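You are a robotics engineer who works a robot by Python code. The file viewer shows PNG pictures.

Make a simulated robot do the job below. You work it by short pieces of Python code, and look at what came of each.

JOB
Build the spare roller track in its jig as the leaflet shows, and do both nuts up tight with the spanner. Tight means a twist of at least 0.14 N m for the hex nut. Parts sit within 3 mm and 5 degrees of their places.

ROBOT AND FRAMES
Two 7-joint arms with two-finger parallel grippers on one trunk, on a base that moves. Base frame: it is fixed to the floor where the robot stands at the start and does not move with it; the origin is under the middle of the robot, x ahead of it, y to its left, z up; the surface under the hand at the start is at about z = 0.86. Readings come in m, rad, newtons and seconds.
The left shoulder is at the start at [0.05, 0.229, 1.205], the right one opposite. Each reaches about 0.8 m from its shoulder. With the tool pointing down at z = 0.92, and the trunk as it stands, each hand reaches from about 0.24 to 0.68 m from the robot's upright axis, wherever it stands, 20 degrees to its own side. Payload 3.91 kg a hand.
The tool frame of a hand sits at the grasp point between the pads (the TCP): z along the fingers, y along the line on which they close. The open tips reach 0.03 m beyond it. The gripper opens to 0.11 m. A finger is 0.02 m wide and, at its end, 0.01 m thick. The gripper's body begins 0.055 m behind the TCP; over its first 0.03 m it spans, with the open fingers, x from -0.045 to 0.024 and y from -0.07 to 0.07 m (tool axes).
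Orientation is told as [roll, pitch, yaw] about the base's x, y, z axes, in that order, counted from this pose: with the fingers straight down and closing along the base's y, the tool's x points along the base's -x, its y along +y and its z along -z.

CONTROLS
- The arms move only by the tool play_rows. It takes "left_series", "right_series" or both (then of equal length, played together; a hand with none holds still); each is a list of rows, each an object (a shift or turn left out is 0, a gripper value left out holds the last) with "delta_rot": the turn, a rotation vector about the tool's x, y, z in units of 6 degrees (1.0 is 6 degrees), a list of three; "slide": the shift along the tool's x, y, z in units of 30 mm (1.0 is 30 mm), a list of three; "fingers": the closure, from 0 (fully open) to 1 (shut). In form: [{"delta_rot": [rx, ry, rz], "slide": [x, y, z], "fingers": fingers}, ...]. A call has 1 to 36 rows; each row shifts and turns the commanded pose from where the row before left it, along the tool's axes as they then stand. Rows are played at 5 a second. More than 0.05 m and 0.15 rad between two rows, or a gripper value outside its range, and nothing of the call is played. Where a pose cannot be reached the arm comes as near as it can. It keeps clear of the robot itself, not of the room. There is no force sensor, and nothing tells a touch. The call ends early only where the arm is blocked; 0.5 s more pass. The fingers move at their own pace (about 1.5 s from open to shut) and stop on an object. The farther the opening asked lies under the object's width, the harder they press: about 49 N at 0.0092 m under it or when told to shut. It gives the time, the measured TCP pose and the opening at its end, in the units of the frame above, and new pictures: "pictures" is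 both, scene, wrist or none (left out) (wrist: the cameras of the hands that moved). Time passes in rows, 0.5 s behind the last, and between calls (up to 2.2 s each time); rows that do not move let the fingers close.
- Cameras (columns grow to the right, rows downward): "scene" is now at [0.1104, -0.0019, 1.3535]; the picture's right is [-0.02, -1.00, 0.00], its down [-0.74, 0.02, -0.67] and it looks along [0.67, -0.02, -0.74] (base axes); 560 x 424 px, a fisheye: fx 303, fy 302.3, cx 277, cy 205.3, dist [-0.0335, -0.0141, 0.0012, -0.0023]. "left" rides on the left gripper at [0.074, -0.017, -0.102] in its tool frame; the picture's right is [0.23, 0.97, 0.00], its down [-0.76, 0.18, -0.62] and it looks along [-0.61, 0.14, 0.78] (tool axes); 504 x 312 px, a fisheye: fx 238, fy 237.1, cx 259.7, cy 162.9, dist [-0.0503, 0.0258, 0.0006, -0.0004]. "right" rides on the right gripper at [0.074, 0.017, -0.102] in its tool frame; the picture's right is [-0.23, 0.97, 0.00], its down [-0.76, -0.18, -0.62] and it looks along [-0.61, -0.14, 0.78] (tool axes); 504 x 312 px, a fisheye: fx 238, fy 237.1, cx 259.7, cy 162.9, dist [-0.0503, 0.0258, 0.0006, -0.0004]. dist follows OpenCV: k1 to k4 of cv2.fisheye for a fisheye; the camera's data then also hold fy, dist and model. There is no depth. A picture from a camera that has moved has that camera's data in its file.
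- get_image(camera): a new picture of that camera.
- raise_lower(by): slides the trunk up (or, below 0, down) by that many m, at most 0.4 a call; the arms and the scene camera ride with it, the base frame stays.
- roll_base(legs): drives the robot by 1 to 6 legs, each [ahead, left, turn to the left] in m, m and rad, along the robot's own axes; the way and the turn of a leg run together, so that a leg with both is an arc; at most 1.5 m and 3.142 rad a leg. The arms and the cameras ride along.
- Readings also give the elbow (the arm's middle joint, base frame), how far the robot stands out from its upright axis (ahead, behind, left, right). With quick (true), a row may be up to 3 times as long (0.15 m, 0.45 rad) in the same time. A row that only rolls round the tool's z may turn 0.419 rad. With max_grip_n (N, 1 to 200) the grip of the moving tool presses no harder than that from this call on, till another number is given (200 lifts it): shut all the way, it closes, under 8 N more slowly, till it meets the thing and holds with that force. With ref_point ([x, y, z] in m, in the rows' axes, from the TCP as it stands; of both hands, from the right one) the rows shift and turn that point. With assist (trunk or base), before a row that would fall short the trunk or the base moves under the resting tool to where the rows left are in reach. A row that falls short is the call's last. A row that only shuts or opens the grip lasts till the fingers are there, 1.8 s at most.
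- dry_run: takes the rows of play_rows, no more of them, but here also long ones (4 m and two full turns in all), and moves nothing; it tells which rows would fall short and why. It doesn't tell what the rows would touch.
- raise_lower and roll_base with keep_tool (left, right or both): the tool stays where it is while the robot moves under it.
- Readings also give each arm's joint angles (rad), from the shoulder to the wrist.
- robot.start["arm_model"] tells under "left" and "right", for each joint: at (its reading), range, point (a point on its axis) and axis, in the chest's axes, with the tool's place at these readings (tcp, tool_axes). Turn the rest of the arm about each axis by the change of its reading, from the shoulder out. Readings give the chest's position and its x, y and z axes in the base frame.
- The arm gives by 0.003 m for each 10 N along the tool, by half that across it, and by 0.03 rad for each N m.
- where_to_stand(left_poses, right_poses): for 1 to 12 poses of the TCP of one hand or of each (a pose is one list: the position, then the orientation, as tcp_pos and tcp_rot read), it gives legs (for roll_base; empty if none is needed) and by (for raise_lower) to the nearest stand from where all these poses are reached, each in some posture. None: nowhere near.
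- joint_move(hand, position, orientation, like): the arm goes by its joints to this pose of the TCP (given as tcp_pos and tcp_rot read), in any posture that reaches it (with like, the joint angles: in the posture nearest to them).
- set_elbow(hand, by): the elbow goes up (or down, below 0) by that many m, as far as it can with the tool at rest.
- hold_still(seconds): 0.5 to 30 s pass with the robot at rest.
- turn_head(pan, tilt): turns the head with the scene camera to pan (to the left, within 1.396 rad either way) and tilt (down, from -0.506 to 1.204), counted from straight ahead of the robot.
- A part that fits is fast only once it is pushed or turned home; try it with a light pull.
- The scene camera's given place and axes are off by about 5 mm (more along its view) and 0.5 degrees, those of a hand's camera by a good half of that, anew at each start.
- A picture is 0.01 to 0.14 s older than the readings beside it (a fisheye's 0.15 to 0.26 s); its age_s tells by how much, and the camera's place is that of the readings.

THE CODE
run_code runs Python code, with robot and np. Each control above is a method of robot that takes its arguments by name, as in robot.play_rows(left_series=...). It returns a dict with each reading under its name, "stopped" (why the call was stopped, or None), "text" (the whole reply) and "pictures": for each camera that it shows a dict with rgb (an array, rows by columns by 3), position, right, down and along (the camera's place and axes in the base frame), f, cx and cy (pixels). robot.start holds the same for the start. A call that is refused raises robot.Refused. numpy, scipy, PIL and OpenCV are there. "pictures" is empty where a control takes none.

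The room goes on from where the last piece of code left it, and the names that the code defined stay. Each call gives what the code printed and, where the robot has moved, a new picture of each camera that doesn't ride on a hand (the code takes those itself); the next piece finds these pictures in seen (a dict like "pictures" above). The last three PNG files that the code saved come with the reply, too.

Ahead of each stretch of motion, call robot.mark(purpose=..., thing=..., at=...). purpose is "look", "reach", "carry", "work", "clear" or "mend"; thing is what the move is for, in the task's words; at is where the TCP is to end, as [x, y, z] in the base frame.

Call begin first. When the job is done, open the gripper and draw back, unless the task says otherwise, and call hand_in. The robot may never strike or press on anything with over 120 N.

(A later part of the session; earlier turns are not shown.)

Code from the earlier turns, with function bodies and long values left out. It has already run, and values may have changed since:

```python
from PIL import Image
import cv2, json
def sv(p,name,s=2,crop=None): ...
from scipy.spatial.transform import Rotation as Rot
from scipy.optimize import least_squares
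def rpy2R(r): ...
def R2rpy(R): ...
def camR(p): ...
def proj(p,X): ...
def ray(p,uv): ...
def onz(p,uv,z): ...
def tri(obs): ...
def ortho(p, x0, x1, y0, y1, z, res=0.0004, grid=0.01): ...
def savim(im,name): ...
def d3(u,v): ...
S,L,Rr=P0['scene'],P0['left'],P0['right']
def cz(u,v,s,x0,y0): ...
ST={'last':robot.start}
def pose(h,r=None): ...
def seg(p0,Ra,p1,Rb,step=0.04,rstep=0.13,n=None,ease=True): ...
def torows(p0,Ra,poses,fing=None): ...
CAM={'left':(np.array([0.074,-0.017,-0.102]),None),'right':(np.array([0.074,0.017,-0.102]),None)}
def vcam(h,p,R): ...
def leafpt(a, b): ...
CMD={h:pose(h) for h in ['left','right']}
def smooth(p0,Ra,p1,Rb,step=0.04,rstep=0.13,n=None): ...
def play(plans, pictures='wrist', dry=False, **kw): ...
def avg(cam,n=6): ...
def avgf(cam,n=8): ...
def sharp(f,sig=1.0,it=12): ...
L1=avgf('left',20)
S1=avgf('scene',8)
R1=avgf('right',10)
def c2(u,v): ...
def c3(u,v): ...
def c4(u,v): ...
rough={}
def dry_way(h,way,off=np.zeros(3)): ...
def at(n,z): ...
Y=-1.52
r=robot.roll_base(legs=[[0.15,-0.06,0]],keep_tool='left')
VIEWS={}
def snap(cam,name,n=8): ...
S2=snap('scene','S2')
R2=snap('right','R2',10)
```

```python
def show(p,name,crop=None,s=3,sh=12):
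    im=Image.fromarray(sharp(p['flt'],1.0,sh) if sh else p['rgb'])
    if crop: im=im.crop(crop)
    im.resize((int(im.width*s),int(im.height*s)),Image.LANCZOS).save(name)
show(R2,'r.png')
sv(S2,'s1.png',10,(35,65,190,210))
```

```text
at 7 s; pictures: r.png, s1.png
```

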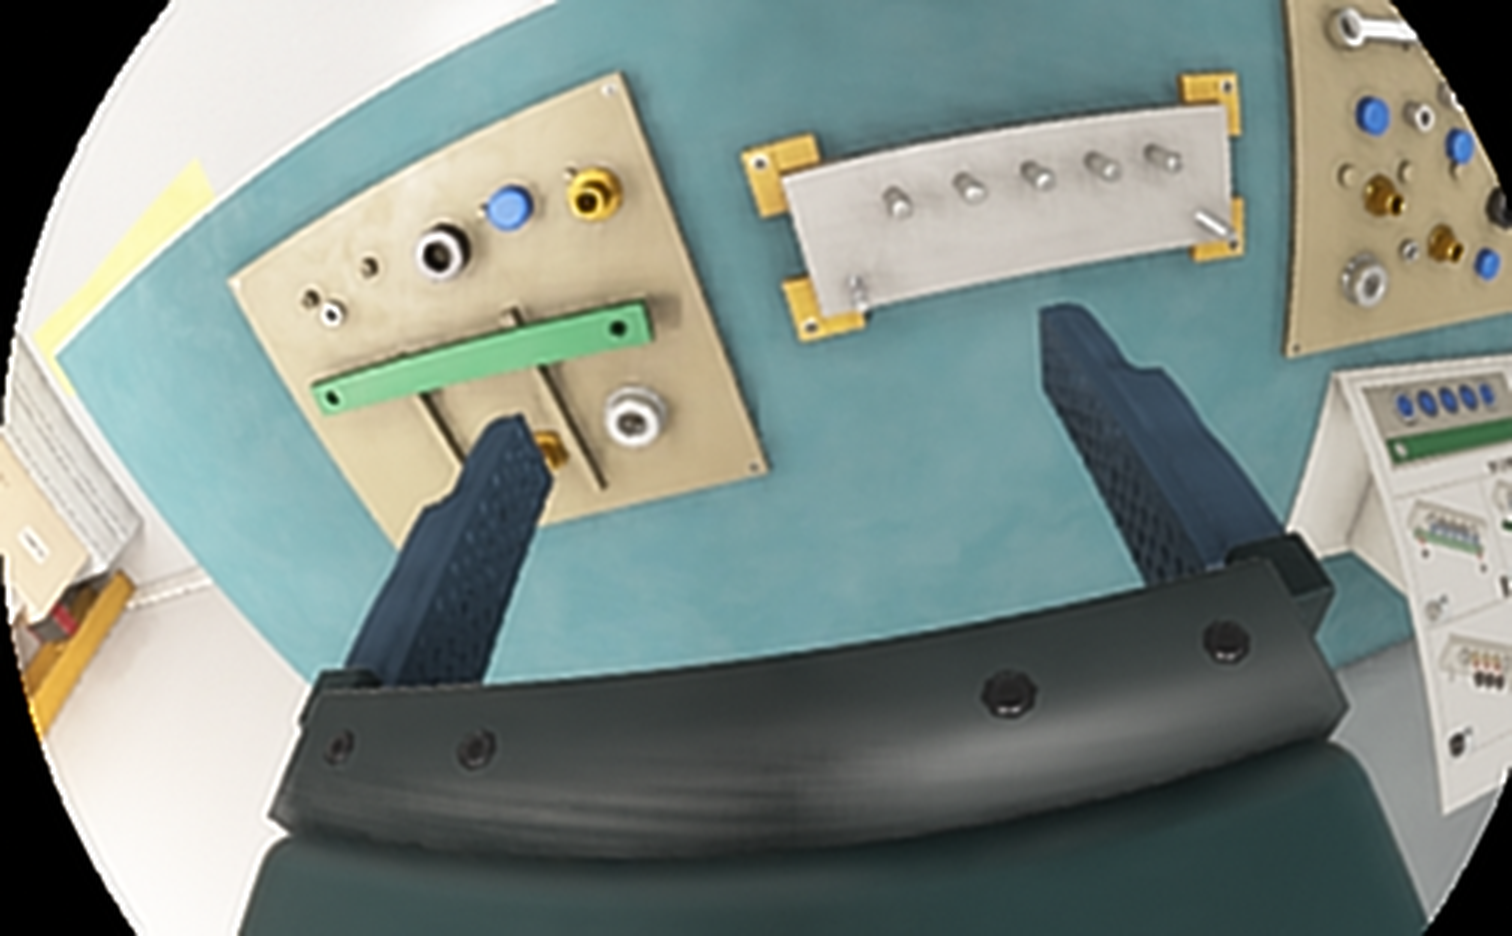

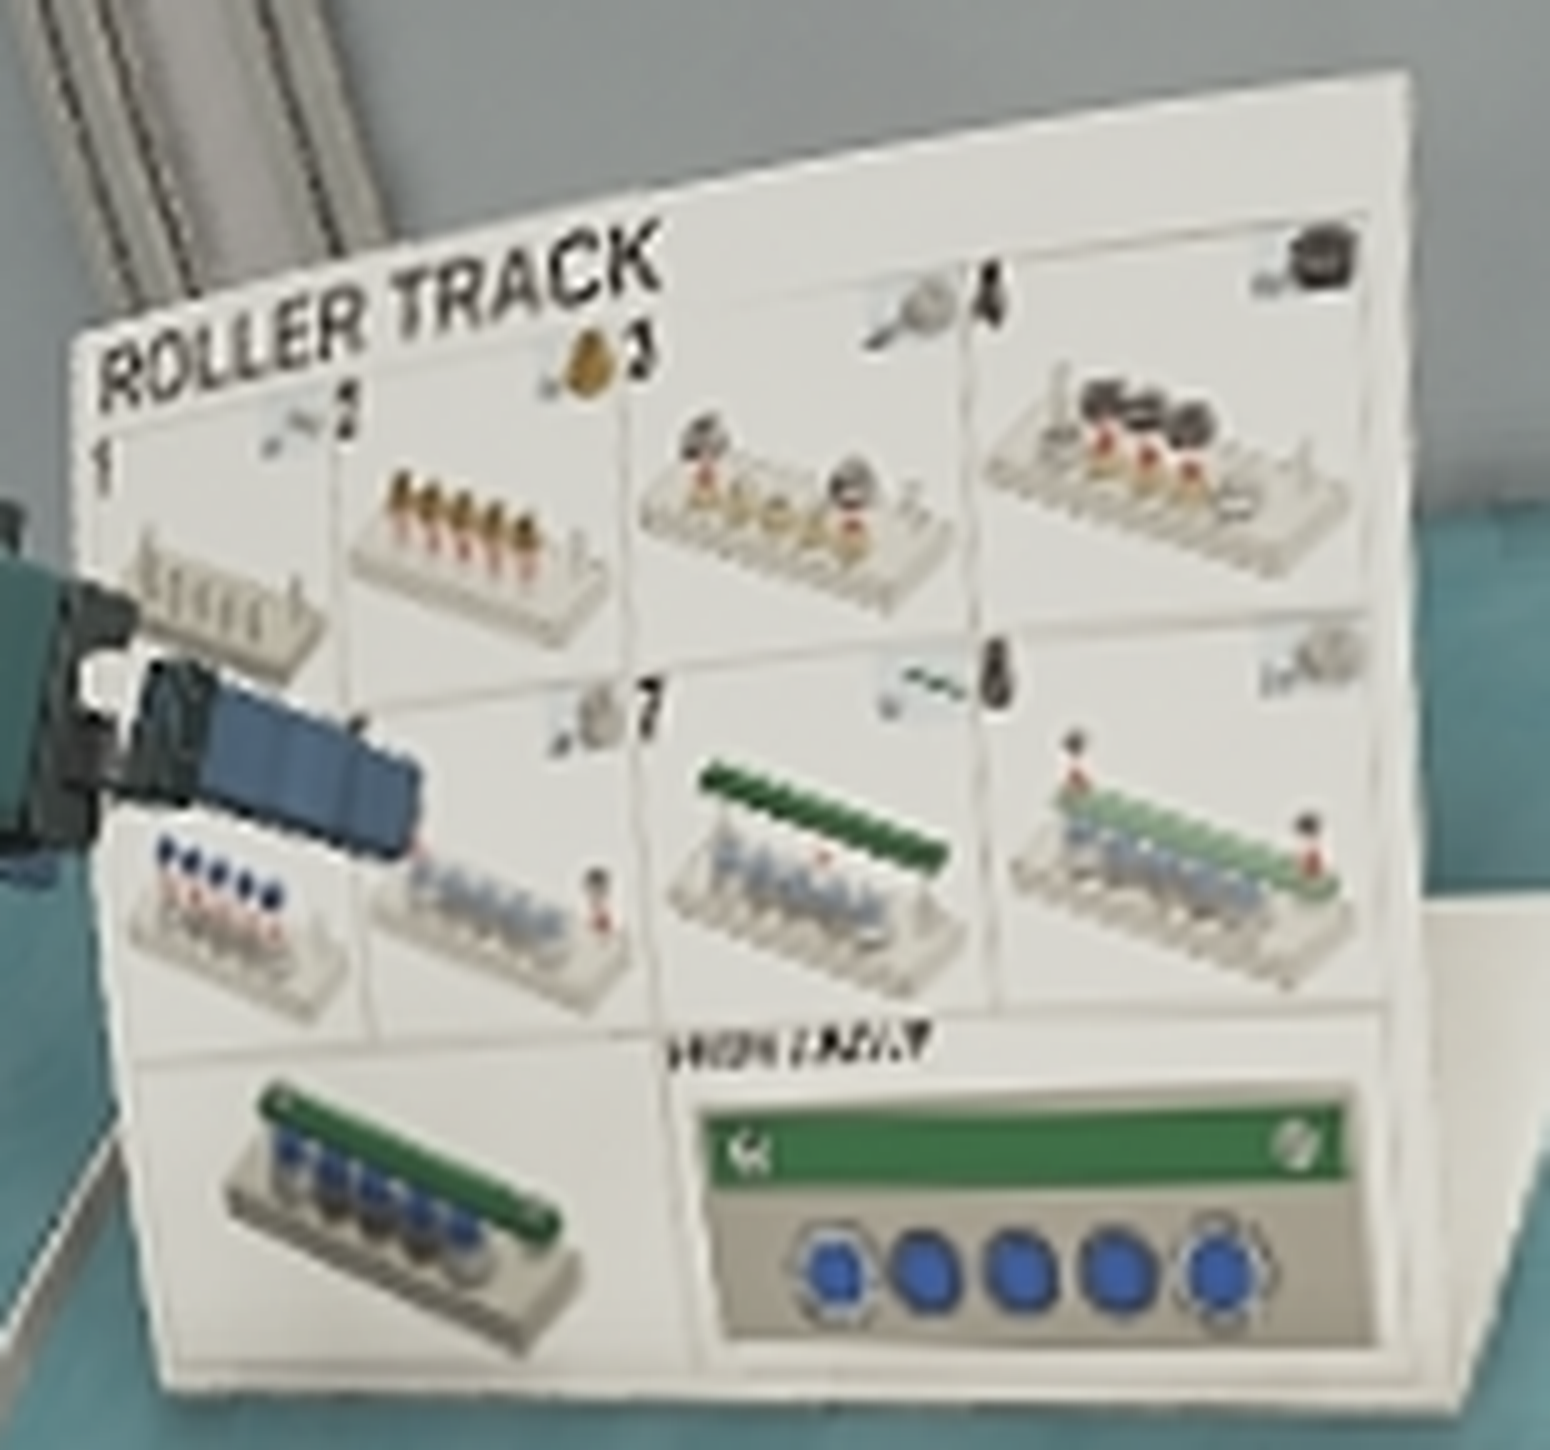

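```python
YAW=-1.52
RD=rpy2R([0,0,YAW])
def fo(w): return float(np.clip(1-w/0.11,0,1))
def ramp(a,b,n,frac=0.8):
    m=max(1,int(round(n*frac))); return [a+(b-a)*min(1,(i+1)/m) for i in range(n)]
tl=np.array([0.617,0.356,0.975]); tr=np.array([0.528,-0.285,0.975])
pl=smooth(*CMD['left'],tl,RD,n=16); pr=smooth(*CMD['right'],tr,RD,n=16)
plan={'left':(pl,ramp(0,fo(0.036),16)),'right':(pr,ramp(0,fo(0.036),16))}
d=play(plan,dry=True)
if 'every row' in d['text']:
    robot.mark(purpose='reach',thing='bushes',at=tl.tolist())
    r=play(plan,pictures=None); print(r['text'])
    L3=snap('left','L3',10); R3=snap('right','R3',10); S3=snap('scene','S3',4)
    show(L3,'l.png'); show(R3,'r.png')
```

```text
every row is in reach
left t 10.9 at [0.6158 0.3543 0.9749] rot [ 0.001  0.007 -1.517] err mm [-1.2 -1.7 -0.1] rerr [ 0.007 -0.001  0.003] open 0.0358 q [1.422, 1.194, -1.517, 1.587, 1.511, -1.489, -1.124]
right t 10.9 at [ 0.5279 -0.2864  0.975 ] rot [-0.001 -0.001 -1.52 ] err mm [-0.1 -1.4  0. ] rerr [-0.001  0.001 -0.   ] open 0.036 q [1.401, 1.033, -1.531, 2.138, -1.7, 1.529, -0.515]
t: 10.9
left_tcp_pos: [0.6158, 0.3543, 0.9749]
left_tcp_rot: [0.001, 0.007, -1.517]
left_opening: 0.0358
left_joint angles: [1.422, 1.194, -1.517, 1.587, 1.511, -1.489, -1.124]
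left_elbow: [0.3348, 0.4502, 1.1934]
right_tcp_pos: [0.5279, -0.2864, 0.975]
right_tcp_rot: [-0.001, -0.001, -1.52]
right_opening: 0.036
right_joint angles: [1.401, 1.033, -1.531, 2.138, -1.7, 1.529, -0.515]
right_elbow: [0.3748, -0.5457, 1.1801]
left joints allow a turn about the tool's z of: [1.745, -4.014]
right joints allow a turn about the tool's z of: [3.491, -2.443]
trunk travel left (down, up): [-0.424, 0.079]
robot x, y, heading: [0.1485, -0.063, 0.004]
stands out: [0.523, 0.295, 0.568, 0.545]
chest position: [0.1519, -0.0596, 1.2087]
chest axes: [[1.0, 0.0009, -0.0001], [-0.0009, 1.0, 0.0], [0.0001, 0.0, 1.0]]
head pan, tilt: [-0.023, 0.838]
at 11 s; pictures: scene, l.png, r.png
```

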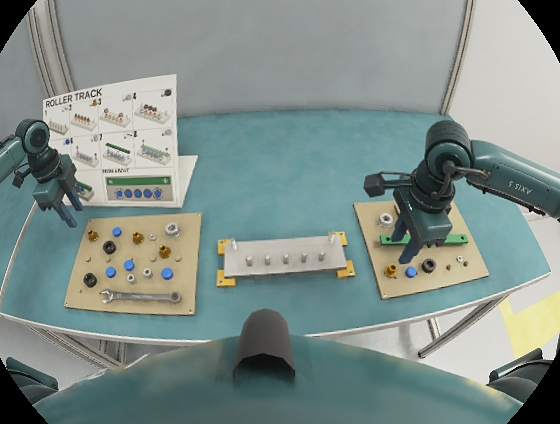

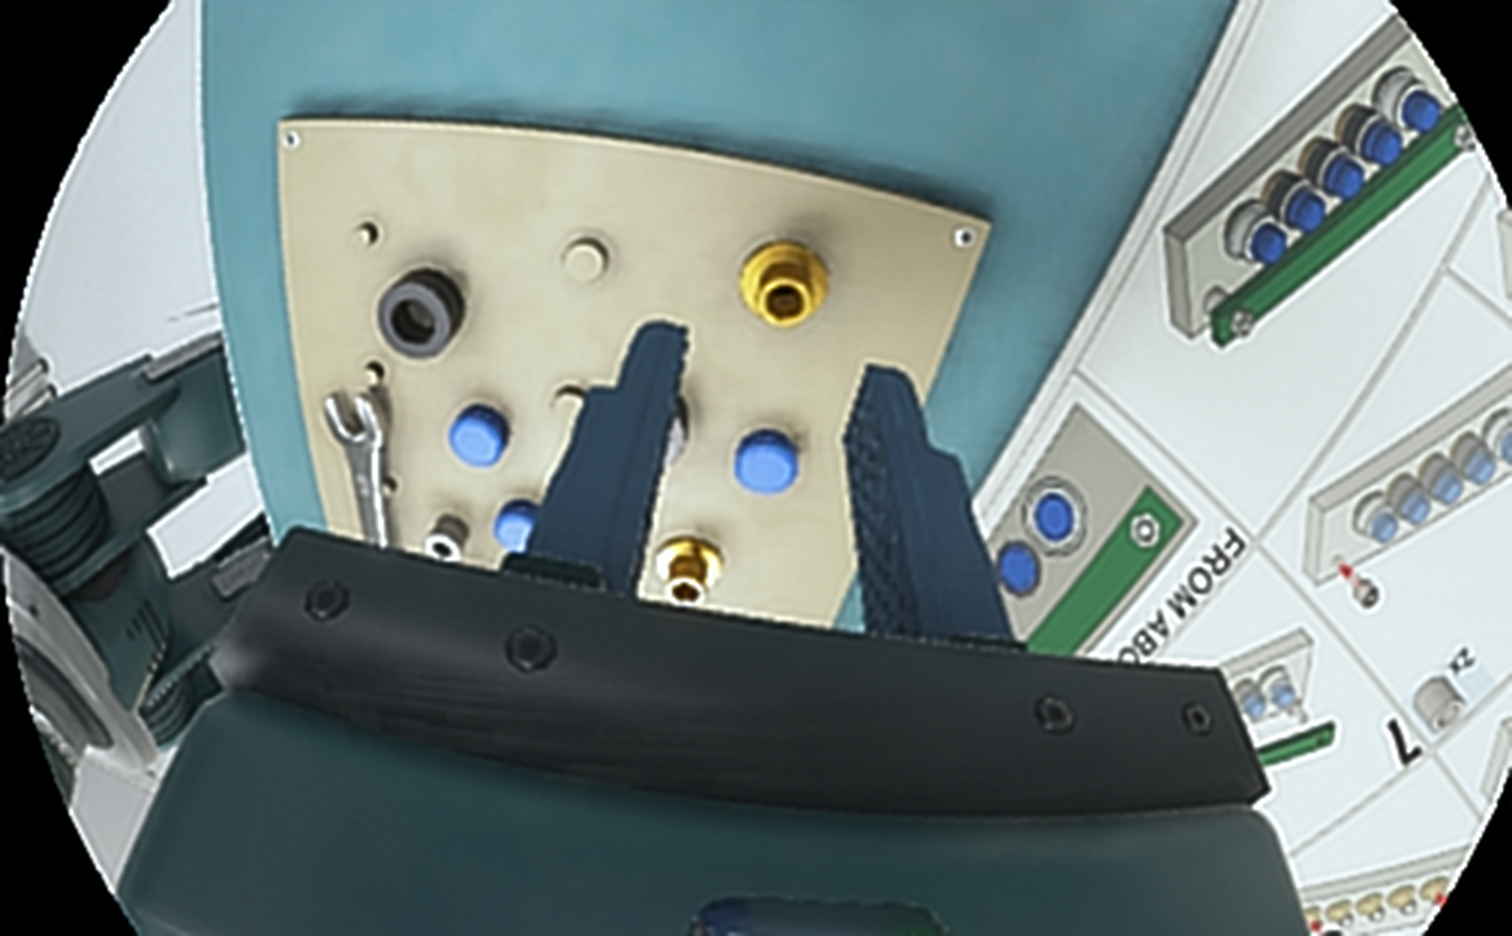

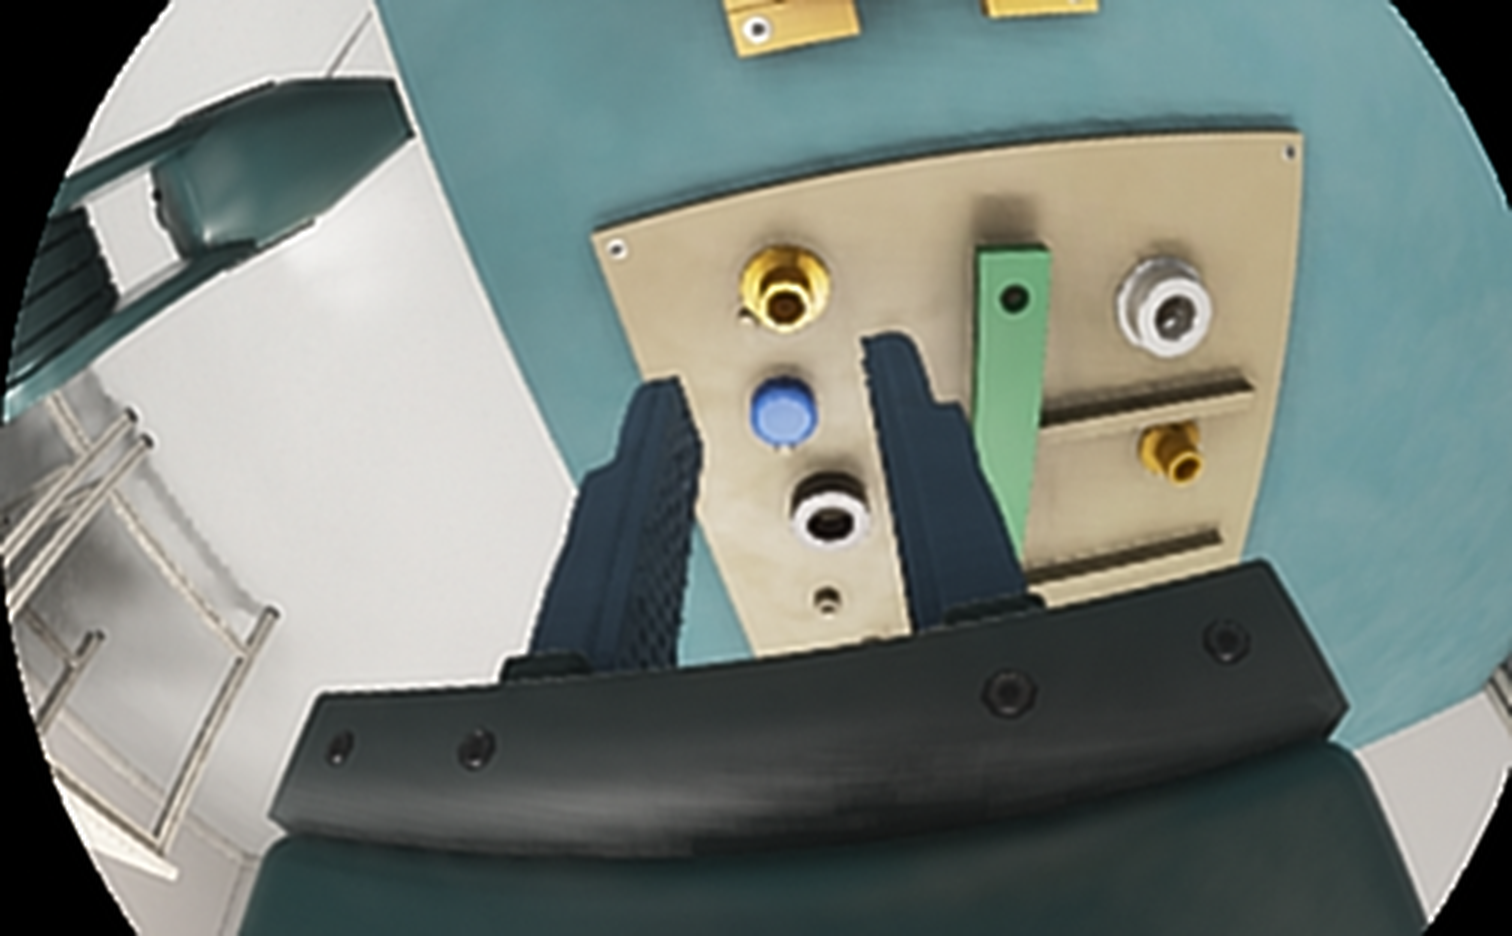

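```python
L['flt']=L['rgb'].astype(np.float32); L['cam']='left'; VIEWS['L0']=L; L['tcp']=pose('left',robot.start); L['q']=np.array(robot.start['left_joint angles']); L['open']=0.11
R1['cam']='right'; VIEWS['R1']=R1; R1['tcp']=pose('right',robot.start); R1['q']=np.array(robot.start['right_joint angles']); R1['open']=0.11
for v in (L,R1): v['chest']=(np.array(robot.start['chest position']),np.array(robot.start['chest axes']))
S1['cam']='scene'; VIEWS['S1']=S1
OBS=[]
def add(view,f,d,sig=0.4):
    for k,uv in d.items(): OBS.append([view,k,np.array(f(*uv)),sig])
add('S2',lambda u,v:cz(u,v,10,55,200),dict(tLfl=(343,195),tLfr=(1428,135),tLnl=(96,1025),tLnr=(1345,1098),capL1=(1110,717),capL2=(728,635),capL3=(542,703),capL4=(606,300),sp1=(910,710),sp2=(746,768),bushL1=(1073,465),bushL2=(798,325),bushL3=(343,308),blackL1=(528,450),blackL2=(332,778),steelL=(1160,265),nutL=(968,350)))
add('S2',lambda u,v:cz(u,v,11,208,220),dict(jfl=(146,230),jnl=(133,668),jfr=(1468,138),jnr=(1578,555)))
add('S2',lambda u,v:cz(u,v,11,345,188),dict(tRfl=(138,170),tRfr=(1161,105),tRnl=(445,1161),tRnr=(1570,918),railA=(480,547),railB=(1301,536),capR=(737,903),nutR=(1276,763),blackR=(942,826),steelR=(462,315),bushR1=(533,862),bushR2=(718,248)))
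add('R2',d3,dict(tRnl=(610,91),tRfl=(754,467),tRnr=(240,285),jnr=(760,162),jfr=(811,327),jnl=(1227,87),jfl=(1233,244),tLfr=(1297,348),railA=(618,328),railB=(332,398),capR=(508,209),nutR=(330,314),blackR=(439,256),steelR=(631,423),bushR1=(591,201),capL1=(1374,117),capL2=(1462,148),capL4=(1489,266),sp1=(1425,117),steelL=(1367,287),nutL=(1411,251),bushL1=(1396,203),bushL2=(1455,251)))
add('L3',d3,dict(tLnl=(291,139),tLfl=(965,237),capL3=(476,440),capL4=(766,468),bushL3=(785,300),blackL2=(414,318),sp2=(441,547),bushL2=(686,591)))
add('R3',d3,dict(tRnl=(617,249),tRfl=(1289,152),jnr=(758,29),railA=(1014,298),capR=(783,417),blackR=(829,520),steelR=(1172,317),bushR1=(784,305),bushR2=(1186,467)))
add('R1',lambda u,v:cz(u,v,5,80,90),dict(tRnl=(594,192),tRfl=(813,623),jnr=(803,289),jfr=(880,472),jnl=(1494,135),railA=(626,488),nutR=(230,426),steelR=(648,578),bushR1=(572,346)))
add('R1',d3,dict(tLnr=(1214,246),capL1=(1283,355),capL2=(1374,360),capL3=(1416,329),capL4=(1397,447),sp1=(1332,347),sp2=(1371,322)),0.6)
add('L0',d3,dict(tLnr=(634,342),tLfr=(621,588),tLfl=(951,624),jnl=(553,407),jfl=(553,503),jnr=(276,373),capL1=(699,455),capL2=(820,494),capL3=(882,483),capL4=(860,587),railA=(202,433),railB=(75,397),sp1=(758,466),sp2=(811,456),nutL=(745,555),steelL=(688,568)),0.6)
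add('S1',c2,dict(tLfl=(316,213),tLfr=(1347,122),tLnl=(80,903),tLnr=(1326,855),capL1=(1098,562),capL2=(730,517),capL3=(548,585),capL4=(595,266),sp1=(915,563),sp2=(760,618),bushL1=(1055,368),bushL2=(792,275),bushL3=(340,285)))
add('S1',c4,dict(jfl=(150,331),jnl=(163,688),jfr=(1374,262),jnr=(1497,598)))
add('S1',c3,dict(tRfl=(136,133),tRfr=(1092,126),tRnl=(485,937),tRnr=(1519,824),railA=(472,425),railB=(1238,462),capR=(733,730),nutR=(1225,660),blackR=(912,675),steelR=(443,248),bushR1=(542,675),bushR2=(678,198)))
def corr(p,x):
    M=camR(p); q=dict(p); q['position']=p['position']+M@x[:3]; M2=M@Rot.from_rotvec(x[3:6]).as_matrix()
    q['right'],q['down'],q['along']=M2.T; return q
def BA(OBS,verbose=True):
    vs=sorted({o[0] for o in OBS}); ks=sorted({o[1] for o in OBS}); cams=['scene','left','right']
    X0=[]
    for k in ks:
        ob=[(VIEWS[o[0]],o[2]) for o in OBS if o[1]==k]
        X0.append(tri(ob)[0] if len(ob)>1 else onz(*ob[0],0.88)[0])
    nv=len(vs)
    def unpack(x): return x[:18].reshape(3,6),x[18:18+6*nv].reshape(nv,6),x[18+6*nv:].reshape(-1,3)
    grp={v:([ks.index(o[1]) for o in OBS if o[0]==v],np.array([o[2] for o in OBS if o[0]==v]),np.array([o[3] for o in OBS if o[0]==v])) for v in vs}
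    def res(x):
        C,V,X=unpack(x); out=[]
        for i,v in enumerate(vs):
            p=corr(VIEWS[v],C[cams.index(VIEWS[v]['cam'])]+V[i]); idx,uv,sg=grp[v]
            out.append(((proj(p,X[idx])-uv)/sg[:,None]).ravel())
        out.append((C/np.array([[.005]*3+[.009]*3,[.003]*3+[.005]*3,[.003]*3+[.005]*3])).ravel())
        out.append((V/np.array([.0005]*3+[.0015]*3)).ravel())
        return np.concatenate(out)
    s=least_squares(res,np.concatenate([np.zeros(18+6*nv),np.ravel(X0)]),x_scale=1e-3,loss='soft_l1')
    C,V,X=unpack(s.x)
    cov=np.linalg.inv(s.jac.T@s.jac); sd=np.sqrt(np.diag(cov))
    if verbose:
        print('cam corr mm/mrad\n',(C*1e3).round(1),'\nsd\n',(sd[:18].reshape(3,6)*1e3).round(1))
        for i,v in enumerate(vs):
            p=corr(VIEWS[v],C[cams.index(VIEWS[v]['cam'])]+V[i]); idx,uv,sg=grp[v]; e=proj(p,X[idx])-uv
            print(v,(V[i]*1e3).round(1),'rms',e.std().round(2),[(ks[j],ee.round(1).tolist()) for j,ee in zip(idx,e) if np.abs(ee).max()>0.7])
        for k,x in zip(ks,X): print(k,x)
    return dict(zip(cams,C)),dict(zip(vs,V)),dict(zip(ks,X))
CC,VC,XP=BA(OBS)
```

```text
cam corr mm/mrad
 [[ 1.5 -1.  -4.6  5.6  6.2  3. ]
 [ 1.9  1.5 -1.2  3.1  0.2  1.4]
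 [ 1.6 -3.6  2.3 -0.6 -1.  -2.5]] 
sd
 [[2.1 2.7 2.3 3.8 3.3 2.6]
 [1.7 2.4 2.4 3.9 3.4 3. ]
 [1.  2.  2.2 2.9 2.8 2.6]]
L0 [ 0.1 -0.1  0.   0.3  0.3  0. ] rms 0.36 [('jfl', [0.7, 1.0]), ('jnr', [-1.1, 0.4])]
L3 [-0.   0.1 -0.  -0.1 -0.2  0.1] rms 0.07 []
R1 [ 0.   0.   0.  -0.3 -0.4 -0.3] rms 0.25 []
R2 [-0.  -0.1  0.   0.3  0.   0.3] rms 0.25 [('bushR1', [-1.2, 0.1])]
R3 [ 0.1 -0.  -0.  -0.1  0.2 -0.2] rms 0.09 []
S1 [ 0.   0.1 -0.  -0.3 -0.1  0.2] rms 0.16 []
S2 [ 0.  -0.1  0.   0.4  0.2 -0.2] rms 0.19 []
blackL1 [0.5815 0.2816 0.8916]
blackL2 [0.5044 0.3151 0.8802]
blackR [ 0.5291 -0.3789  0.8814]
bushL1 [0.5831 0.1538 0.8877]
bushL2 [0.6179 0.2257 0.8868]
bushL3 [0.621  0.3516 0.8873]
bushR1 [ 0.5277 -0.2919  0.8855]
bushR2 [ 0.6656 -0.3729  0.8871]
capL1 [0.5334 0.1392 0.8769]
capL2 [0.5484 0.2282 0.8772]
capL3 [0.5287 0.2685 0.8773]
capL4 [0.6337 0.285  0.8774]
capR [ 0.5199 -0.3347  0.8776]
jfl [0.6112 0.0379 0.8691]
jfr [ 0.6264 -0.2071  0.8675]
jnl [0.5208 0.0334 0.8692]
jnr [ 0.5348 -0.212   0.8681]
nutL [0.6205 0.189  0.8762]
nutR [ 0.5378 -0.4685  0.8749]
railA [ 0.5954 -0.2989  0.8859]
railB [ 0.5841 -0.4895  0.8867]
sp1 [0.5297 0.1793 0.8824]
sp2 [0.5147 0.2127 0.8818]
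steelL [0.6433 0.1486 0.8771]
steelR [ 0.6541 -0.3132  0.8804]
tLfl [0.67   0.3824 0.8695]
tLfr [0.6852 0.0972 0.8707]
tLnl [0.4443 0.3696 0.8698]
tLnr [0.46   0.0843 0.8699]
tRfl [ 0.7062 -0.2575  0.8697]
tRfr [ 0.7233 -0.5257  0.8667]
tRnl [ 0.48   -0.2699  0.8688]
tRnr [ 0.4957 -0.538   0.8663]
at 11 s; pictures: none, as the robot has not moved
```

```python
def zoom(p,c,w,s,sh=12,gam=1.0):
    im=sharp(p['flt'],1.0,sh) if sh else p['rgb']
    if gam!=1: im=(255*(im/255.)**gam).astype(np.uint8)
    x0,y0=int(c[0]-w[0]//2),int(c[1]-w[1]//2)
    im=np.array(Image.fromarray(im).crop((x0,y0,x0+w[0],y0+w[1])).resize((w[0]*s,w[1]*s),Image.BICUBIC))
    for x in range(x0,x0+w[0]):
        if x%5==0:
            j=int((x-x0+0.5)*s); cv2.line(im,(j,0),(j,6 if x%10 else 12),(255,0,0),1)
            if x%10==0: cv2.putText(im,str(x),(j-12,24),0,0.4,(255,0,0),1)
    for y in range(y0,y0+w[1]):
        if y%5==0:
            j=int((y-y0+0.5)*s); cv2.line(im,(0,j),(6 if y%10 else 12,j),(255,0,0),1)
            if y%10==0: cv2.putText(im,str(y),(14,j+4),0,0.4,(255,0,0),1)
    return im,(x0,y0,s)
def draw(im,o,uv,col=(255,0,0),line=True,closed=False):
    q=(np.atleast_2d(uv)-np.array(o[:2])+0.5)*o[2]-0.5
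    q=np.round(q*16).astype(np.int32)
    if line: cv2.polylines(im,[q],closed,col,1,cv2.LINE_AA,4)
    else:
        for a in q: cv2.circle(im,(int(a[0]),int(a[1])),24,col,-1,cv2.LINE_AA,4)
def toolcam(p,x):
    # camera in the tool frame, nominal mount + correction
    h=p['cam']; q=dict(p); M=MOUNT[h][1]
    q.update(position=MOUNT[h][0],right=M[:,0],down=M[:,1],along=M[:,2]); return corr(q,x)
MOUNT={}
for h in ['left','right']:
    vs=[v for v in VIEWS.values() if v['cam']==h]
    for v in vs: print(h,v['tcp'][1].T@(v['position']-v['tcp'][0]),Rot.from_matrix(CAM[h][1].T@v['tcp'][1].T@camR(v)).as_rotvec())
sg={'left':-1,'right':1}
for h in sg:
    a=np.array([-0.074,-sg[h]*0.017,0.102]); 
    M=Rot.from_matrix(np.array([v['tcp'][1].T@camR(v) for v in VIEWS.values() if v['cam']==h])).mean().as_matrix()
    MOUNT[h]=(CAM[h][0],M); print(M)
def fingerlines(w):
    out=[]
    for s in (-1,1):
        out.append(np.array([[0.01,s*w/2,-0.02],[0.01,s*w/2,0.03],[-0.01,s*w/2,0.03],[-0.01,s*w/2,-0.02]]))
        out.append(np.array([[0.01,s*w/2,0.03],[0.01,s*(w/2+0.01),0.03],[0.01,s*(w/2+0.01),0.01]]))
    return out
L1['cam']='left'; L1['open']=0.11
rows=[]
for vs in [[(L1,(160,120)),(L1,(345,155)),(L3,(215,125)),(L3,(295,140))],[(R2,(165,155)),(R2,(360,120)),(R3,(217,143)),(R3,(300,128))]]:
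    row=[]
    for v,c in vs:
        im,o=zoom(v,c,(48,60),9,gam=0.6)
        for ln in fingerlines(v['open']): draw(im,o,proj(toolcam(v,CC[v['cam']]),ln))
        row.append(im)
    rows.append(np.hstack(row))
savim(np.vstack(rows),'f.png')
```

```text
left [ 0.0755 -0.017  -0.1004] [-0.0035  0.0033 -0.0006]
left [ 0.0755 -0.0167 -0.103 ] [-0.  0. -0.]
right [ 0.0734  0.016  -0.1044] [-0.001  -0.0012 -0.0009]
right [ 0.0738  0.0157 -0.1038] [ 0.0044 -0.0028  0.0015]
right [ 0.0731  0.0167 -0.1033] [-0.0003  0.     -0.0002]
[[ 0.2276 -0.7605 -0.6081]
 [ 0.9738  0.1788  0.1408]
 [ 0.0017 -0.6242  0.7813]]
[[-0.2259 -0.7619 -0.607 ]
 [ 0.9742 -0.1769 -0.1405]
 [-0.0003 -0.6231  0.7822]]
at 11 s; pictures: f.png
```

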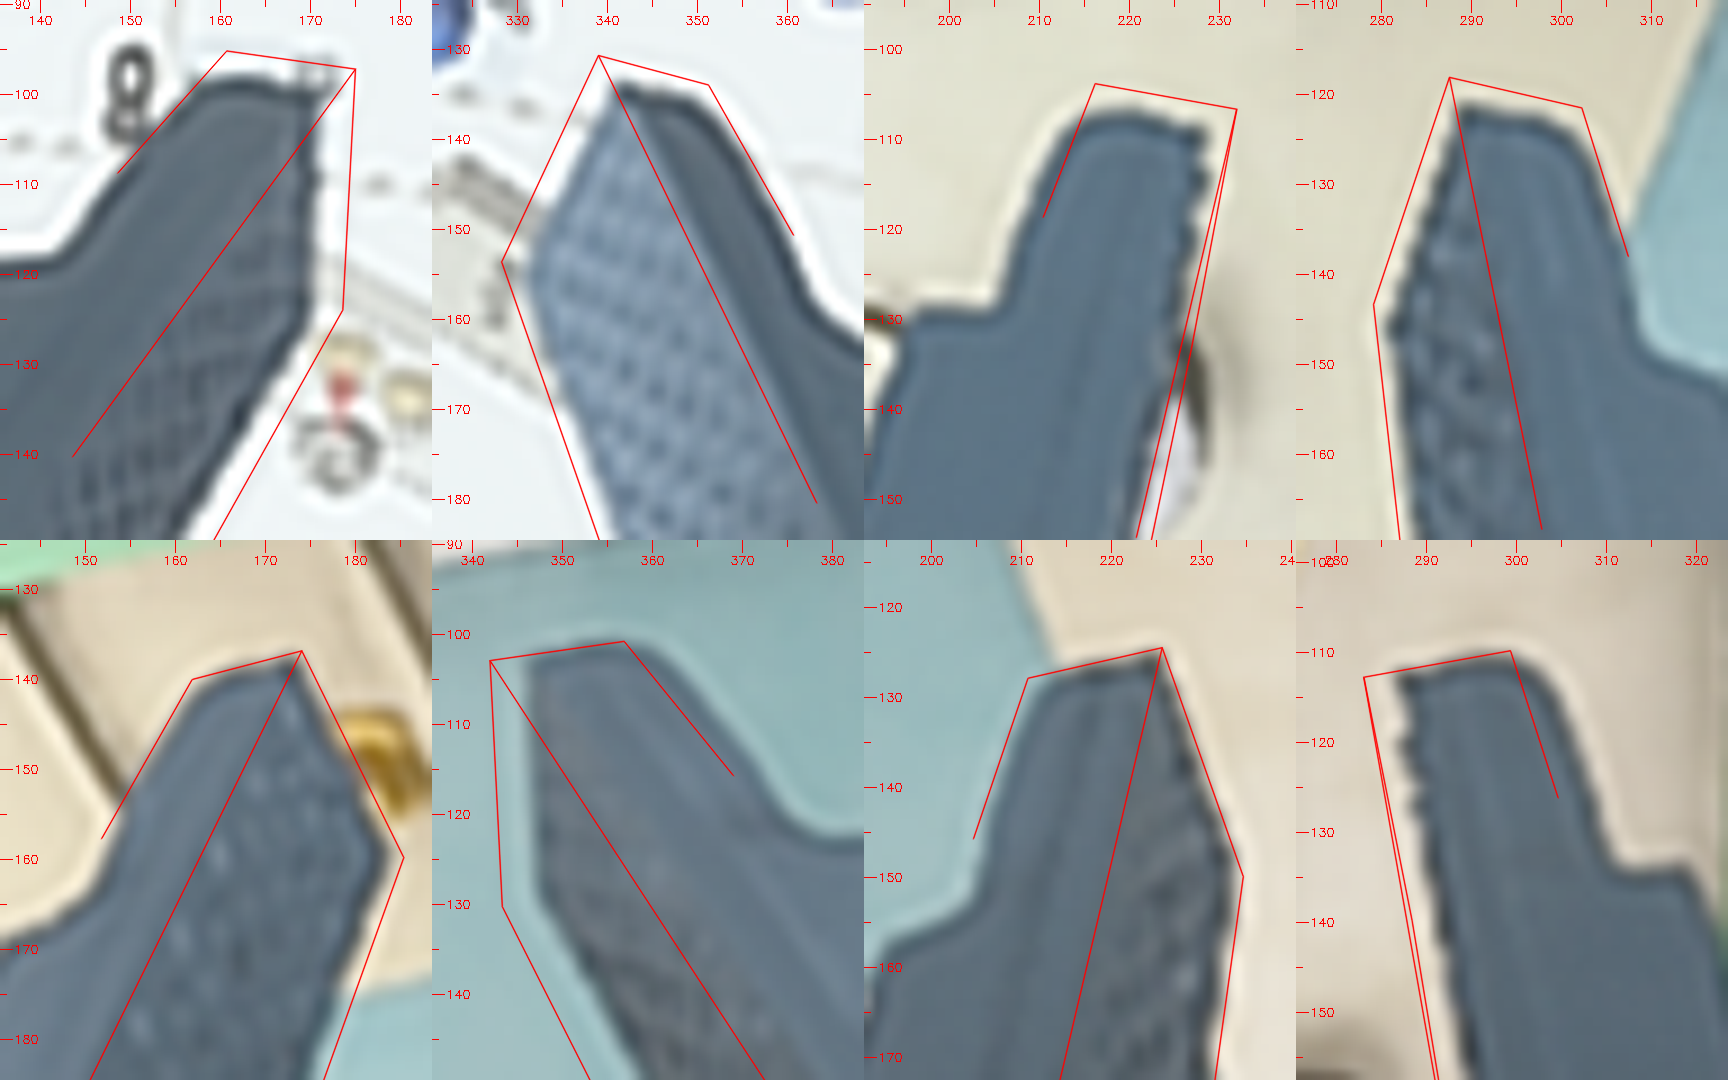

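```python
import os; print(os.cpu_count())
def cv(name):
    v=VIEWS[name]; return corr(v,CC[v['cam']]+VC.get(name,0))
rows=[]
for vs in [[('L3','bushL3'),('L3','blackL2'),('L3','capL4'),('L3','capL3')],[('R3','bushR1'),('R3','steelR'),('R3','bushR2'),('R3','blackR')]]:
    row=[]
    for v,k in vs:
        c=proj(cv(v),XP[k]-[0,0,0.008])[0]
        im,o=zoom(VIEWS[v],c,(42,42),10)
        row.append(im)
    rows.append(np.hstack(row))
savim(np.vstack(rows),'f.png')
savim(zoom(L3,(435,62),(110,115),9,sh=20)[0][::-1,::-1],'g.png')
savim(zoom(R2,(330,68),(180,100),9)[0],'h.png')
```

```text
2
at 11 s; pictures: f.png, g.png, h.png
```

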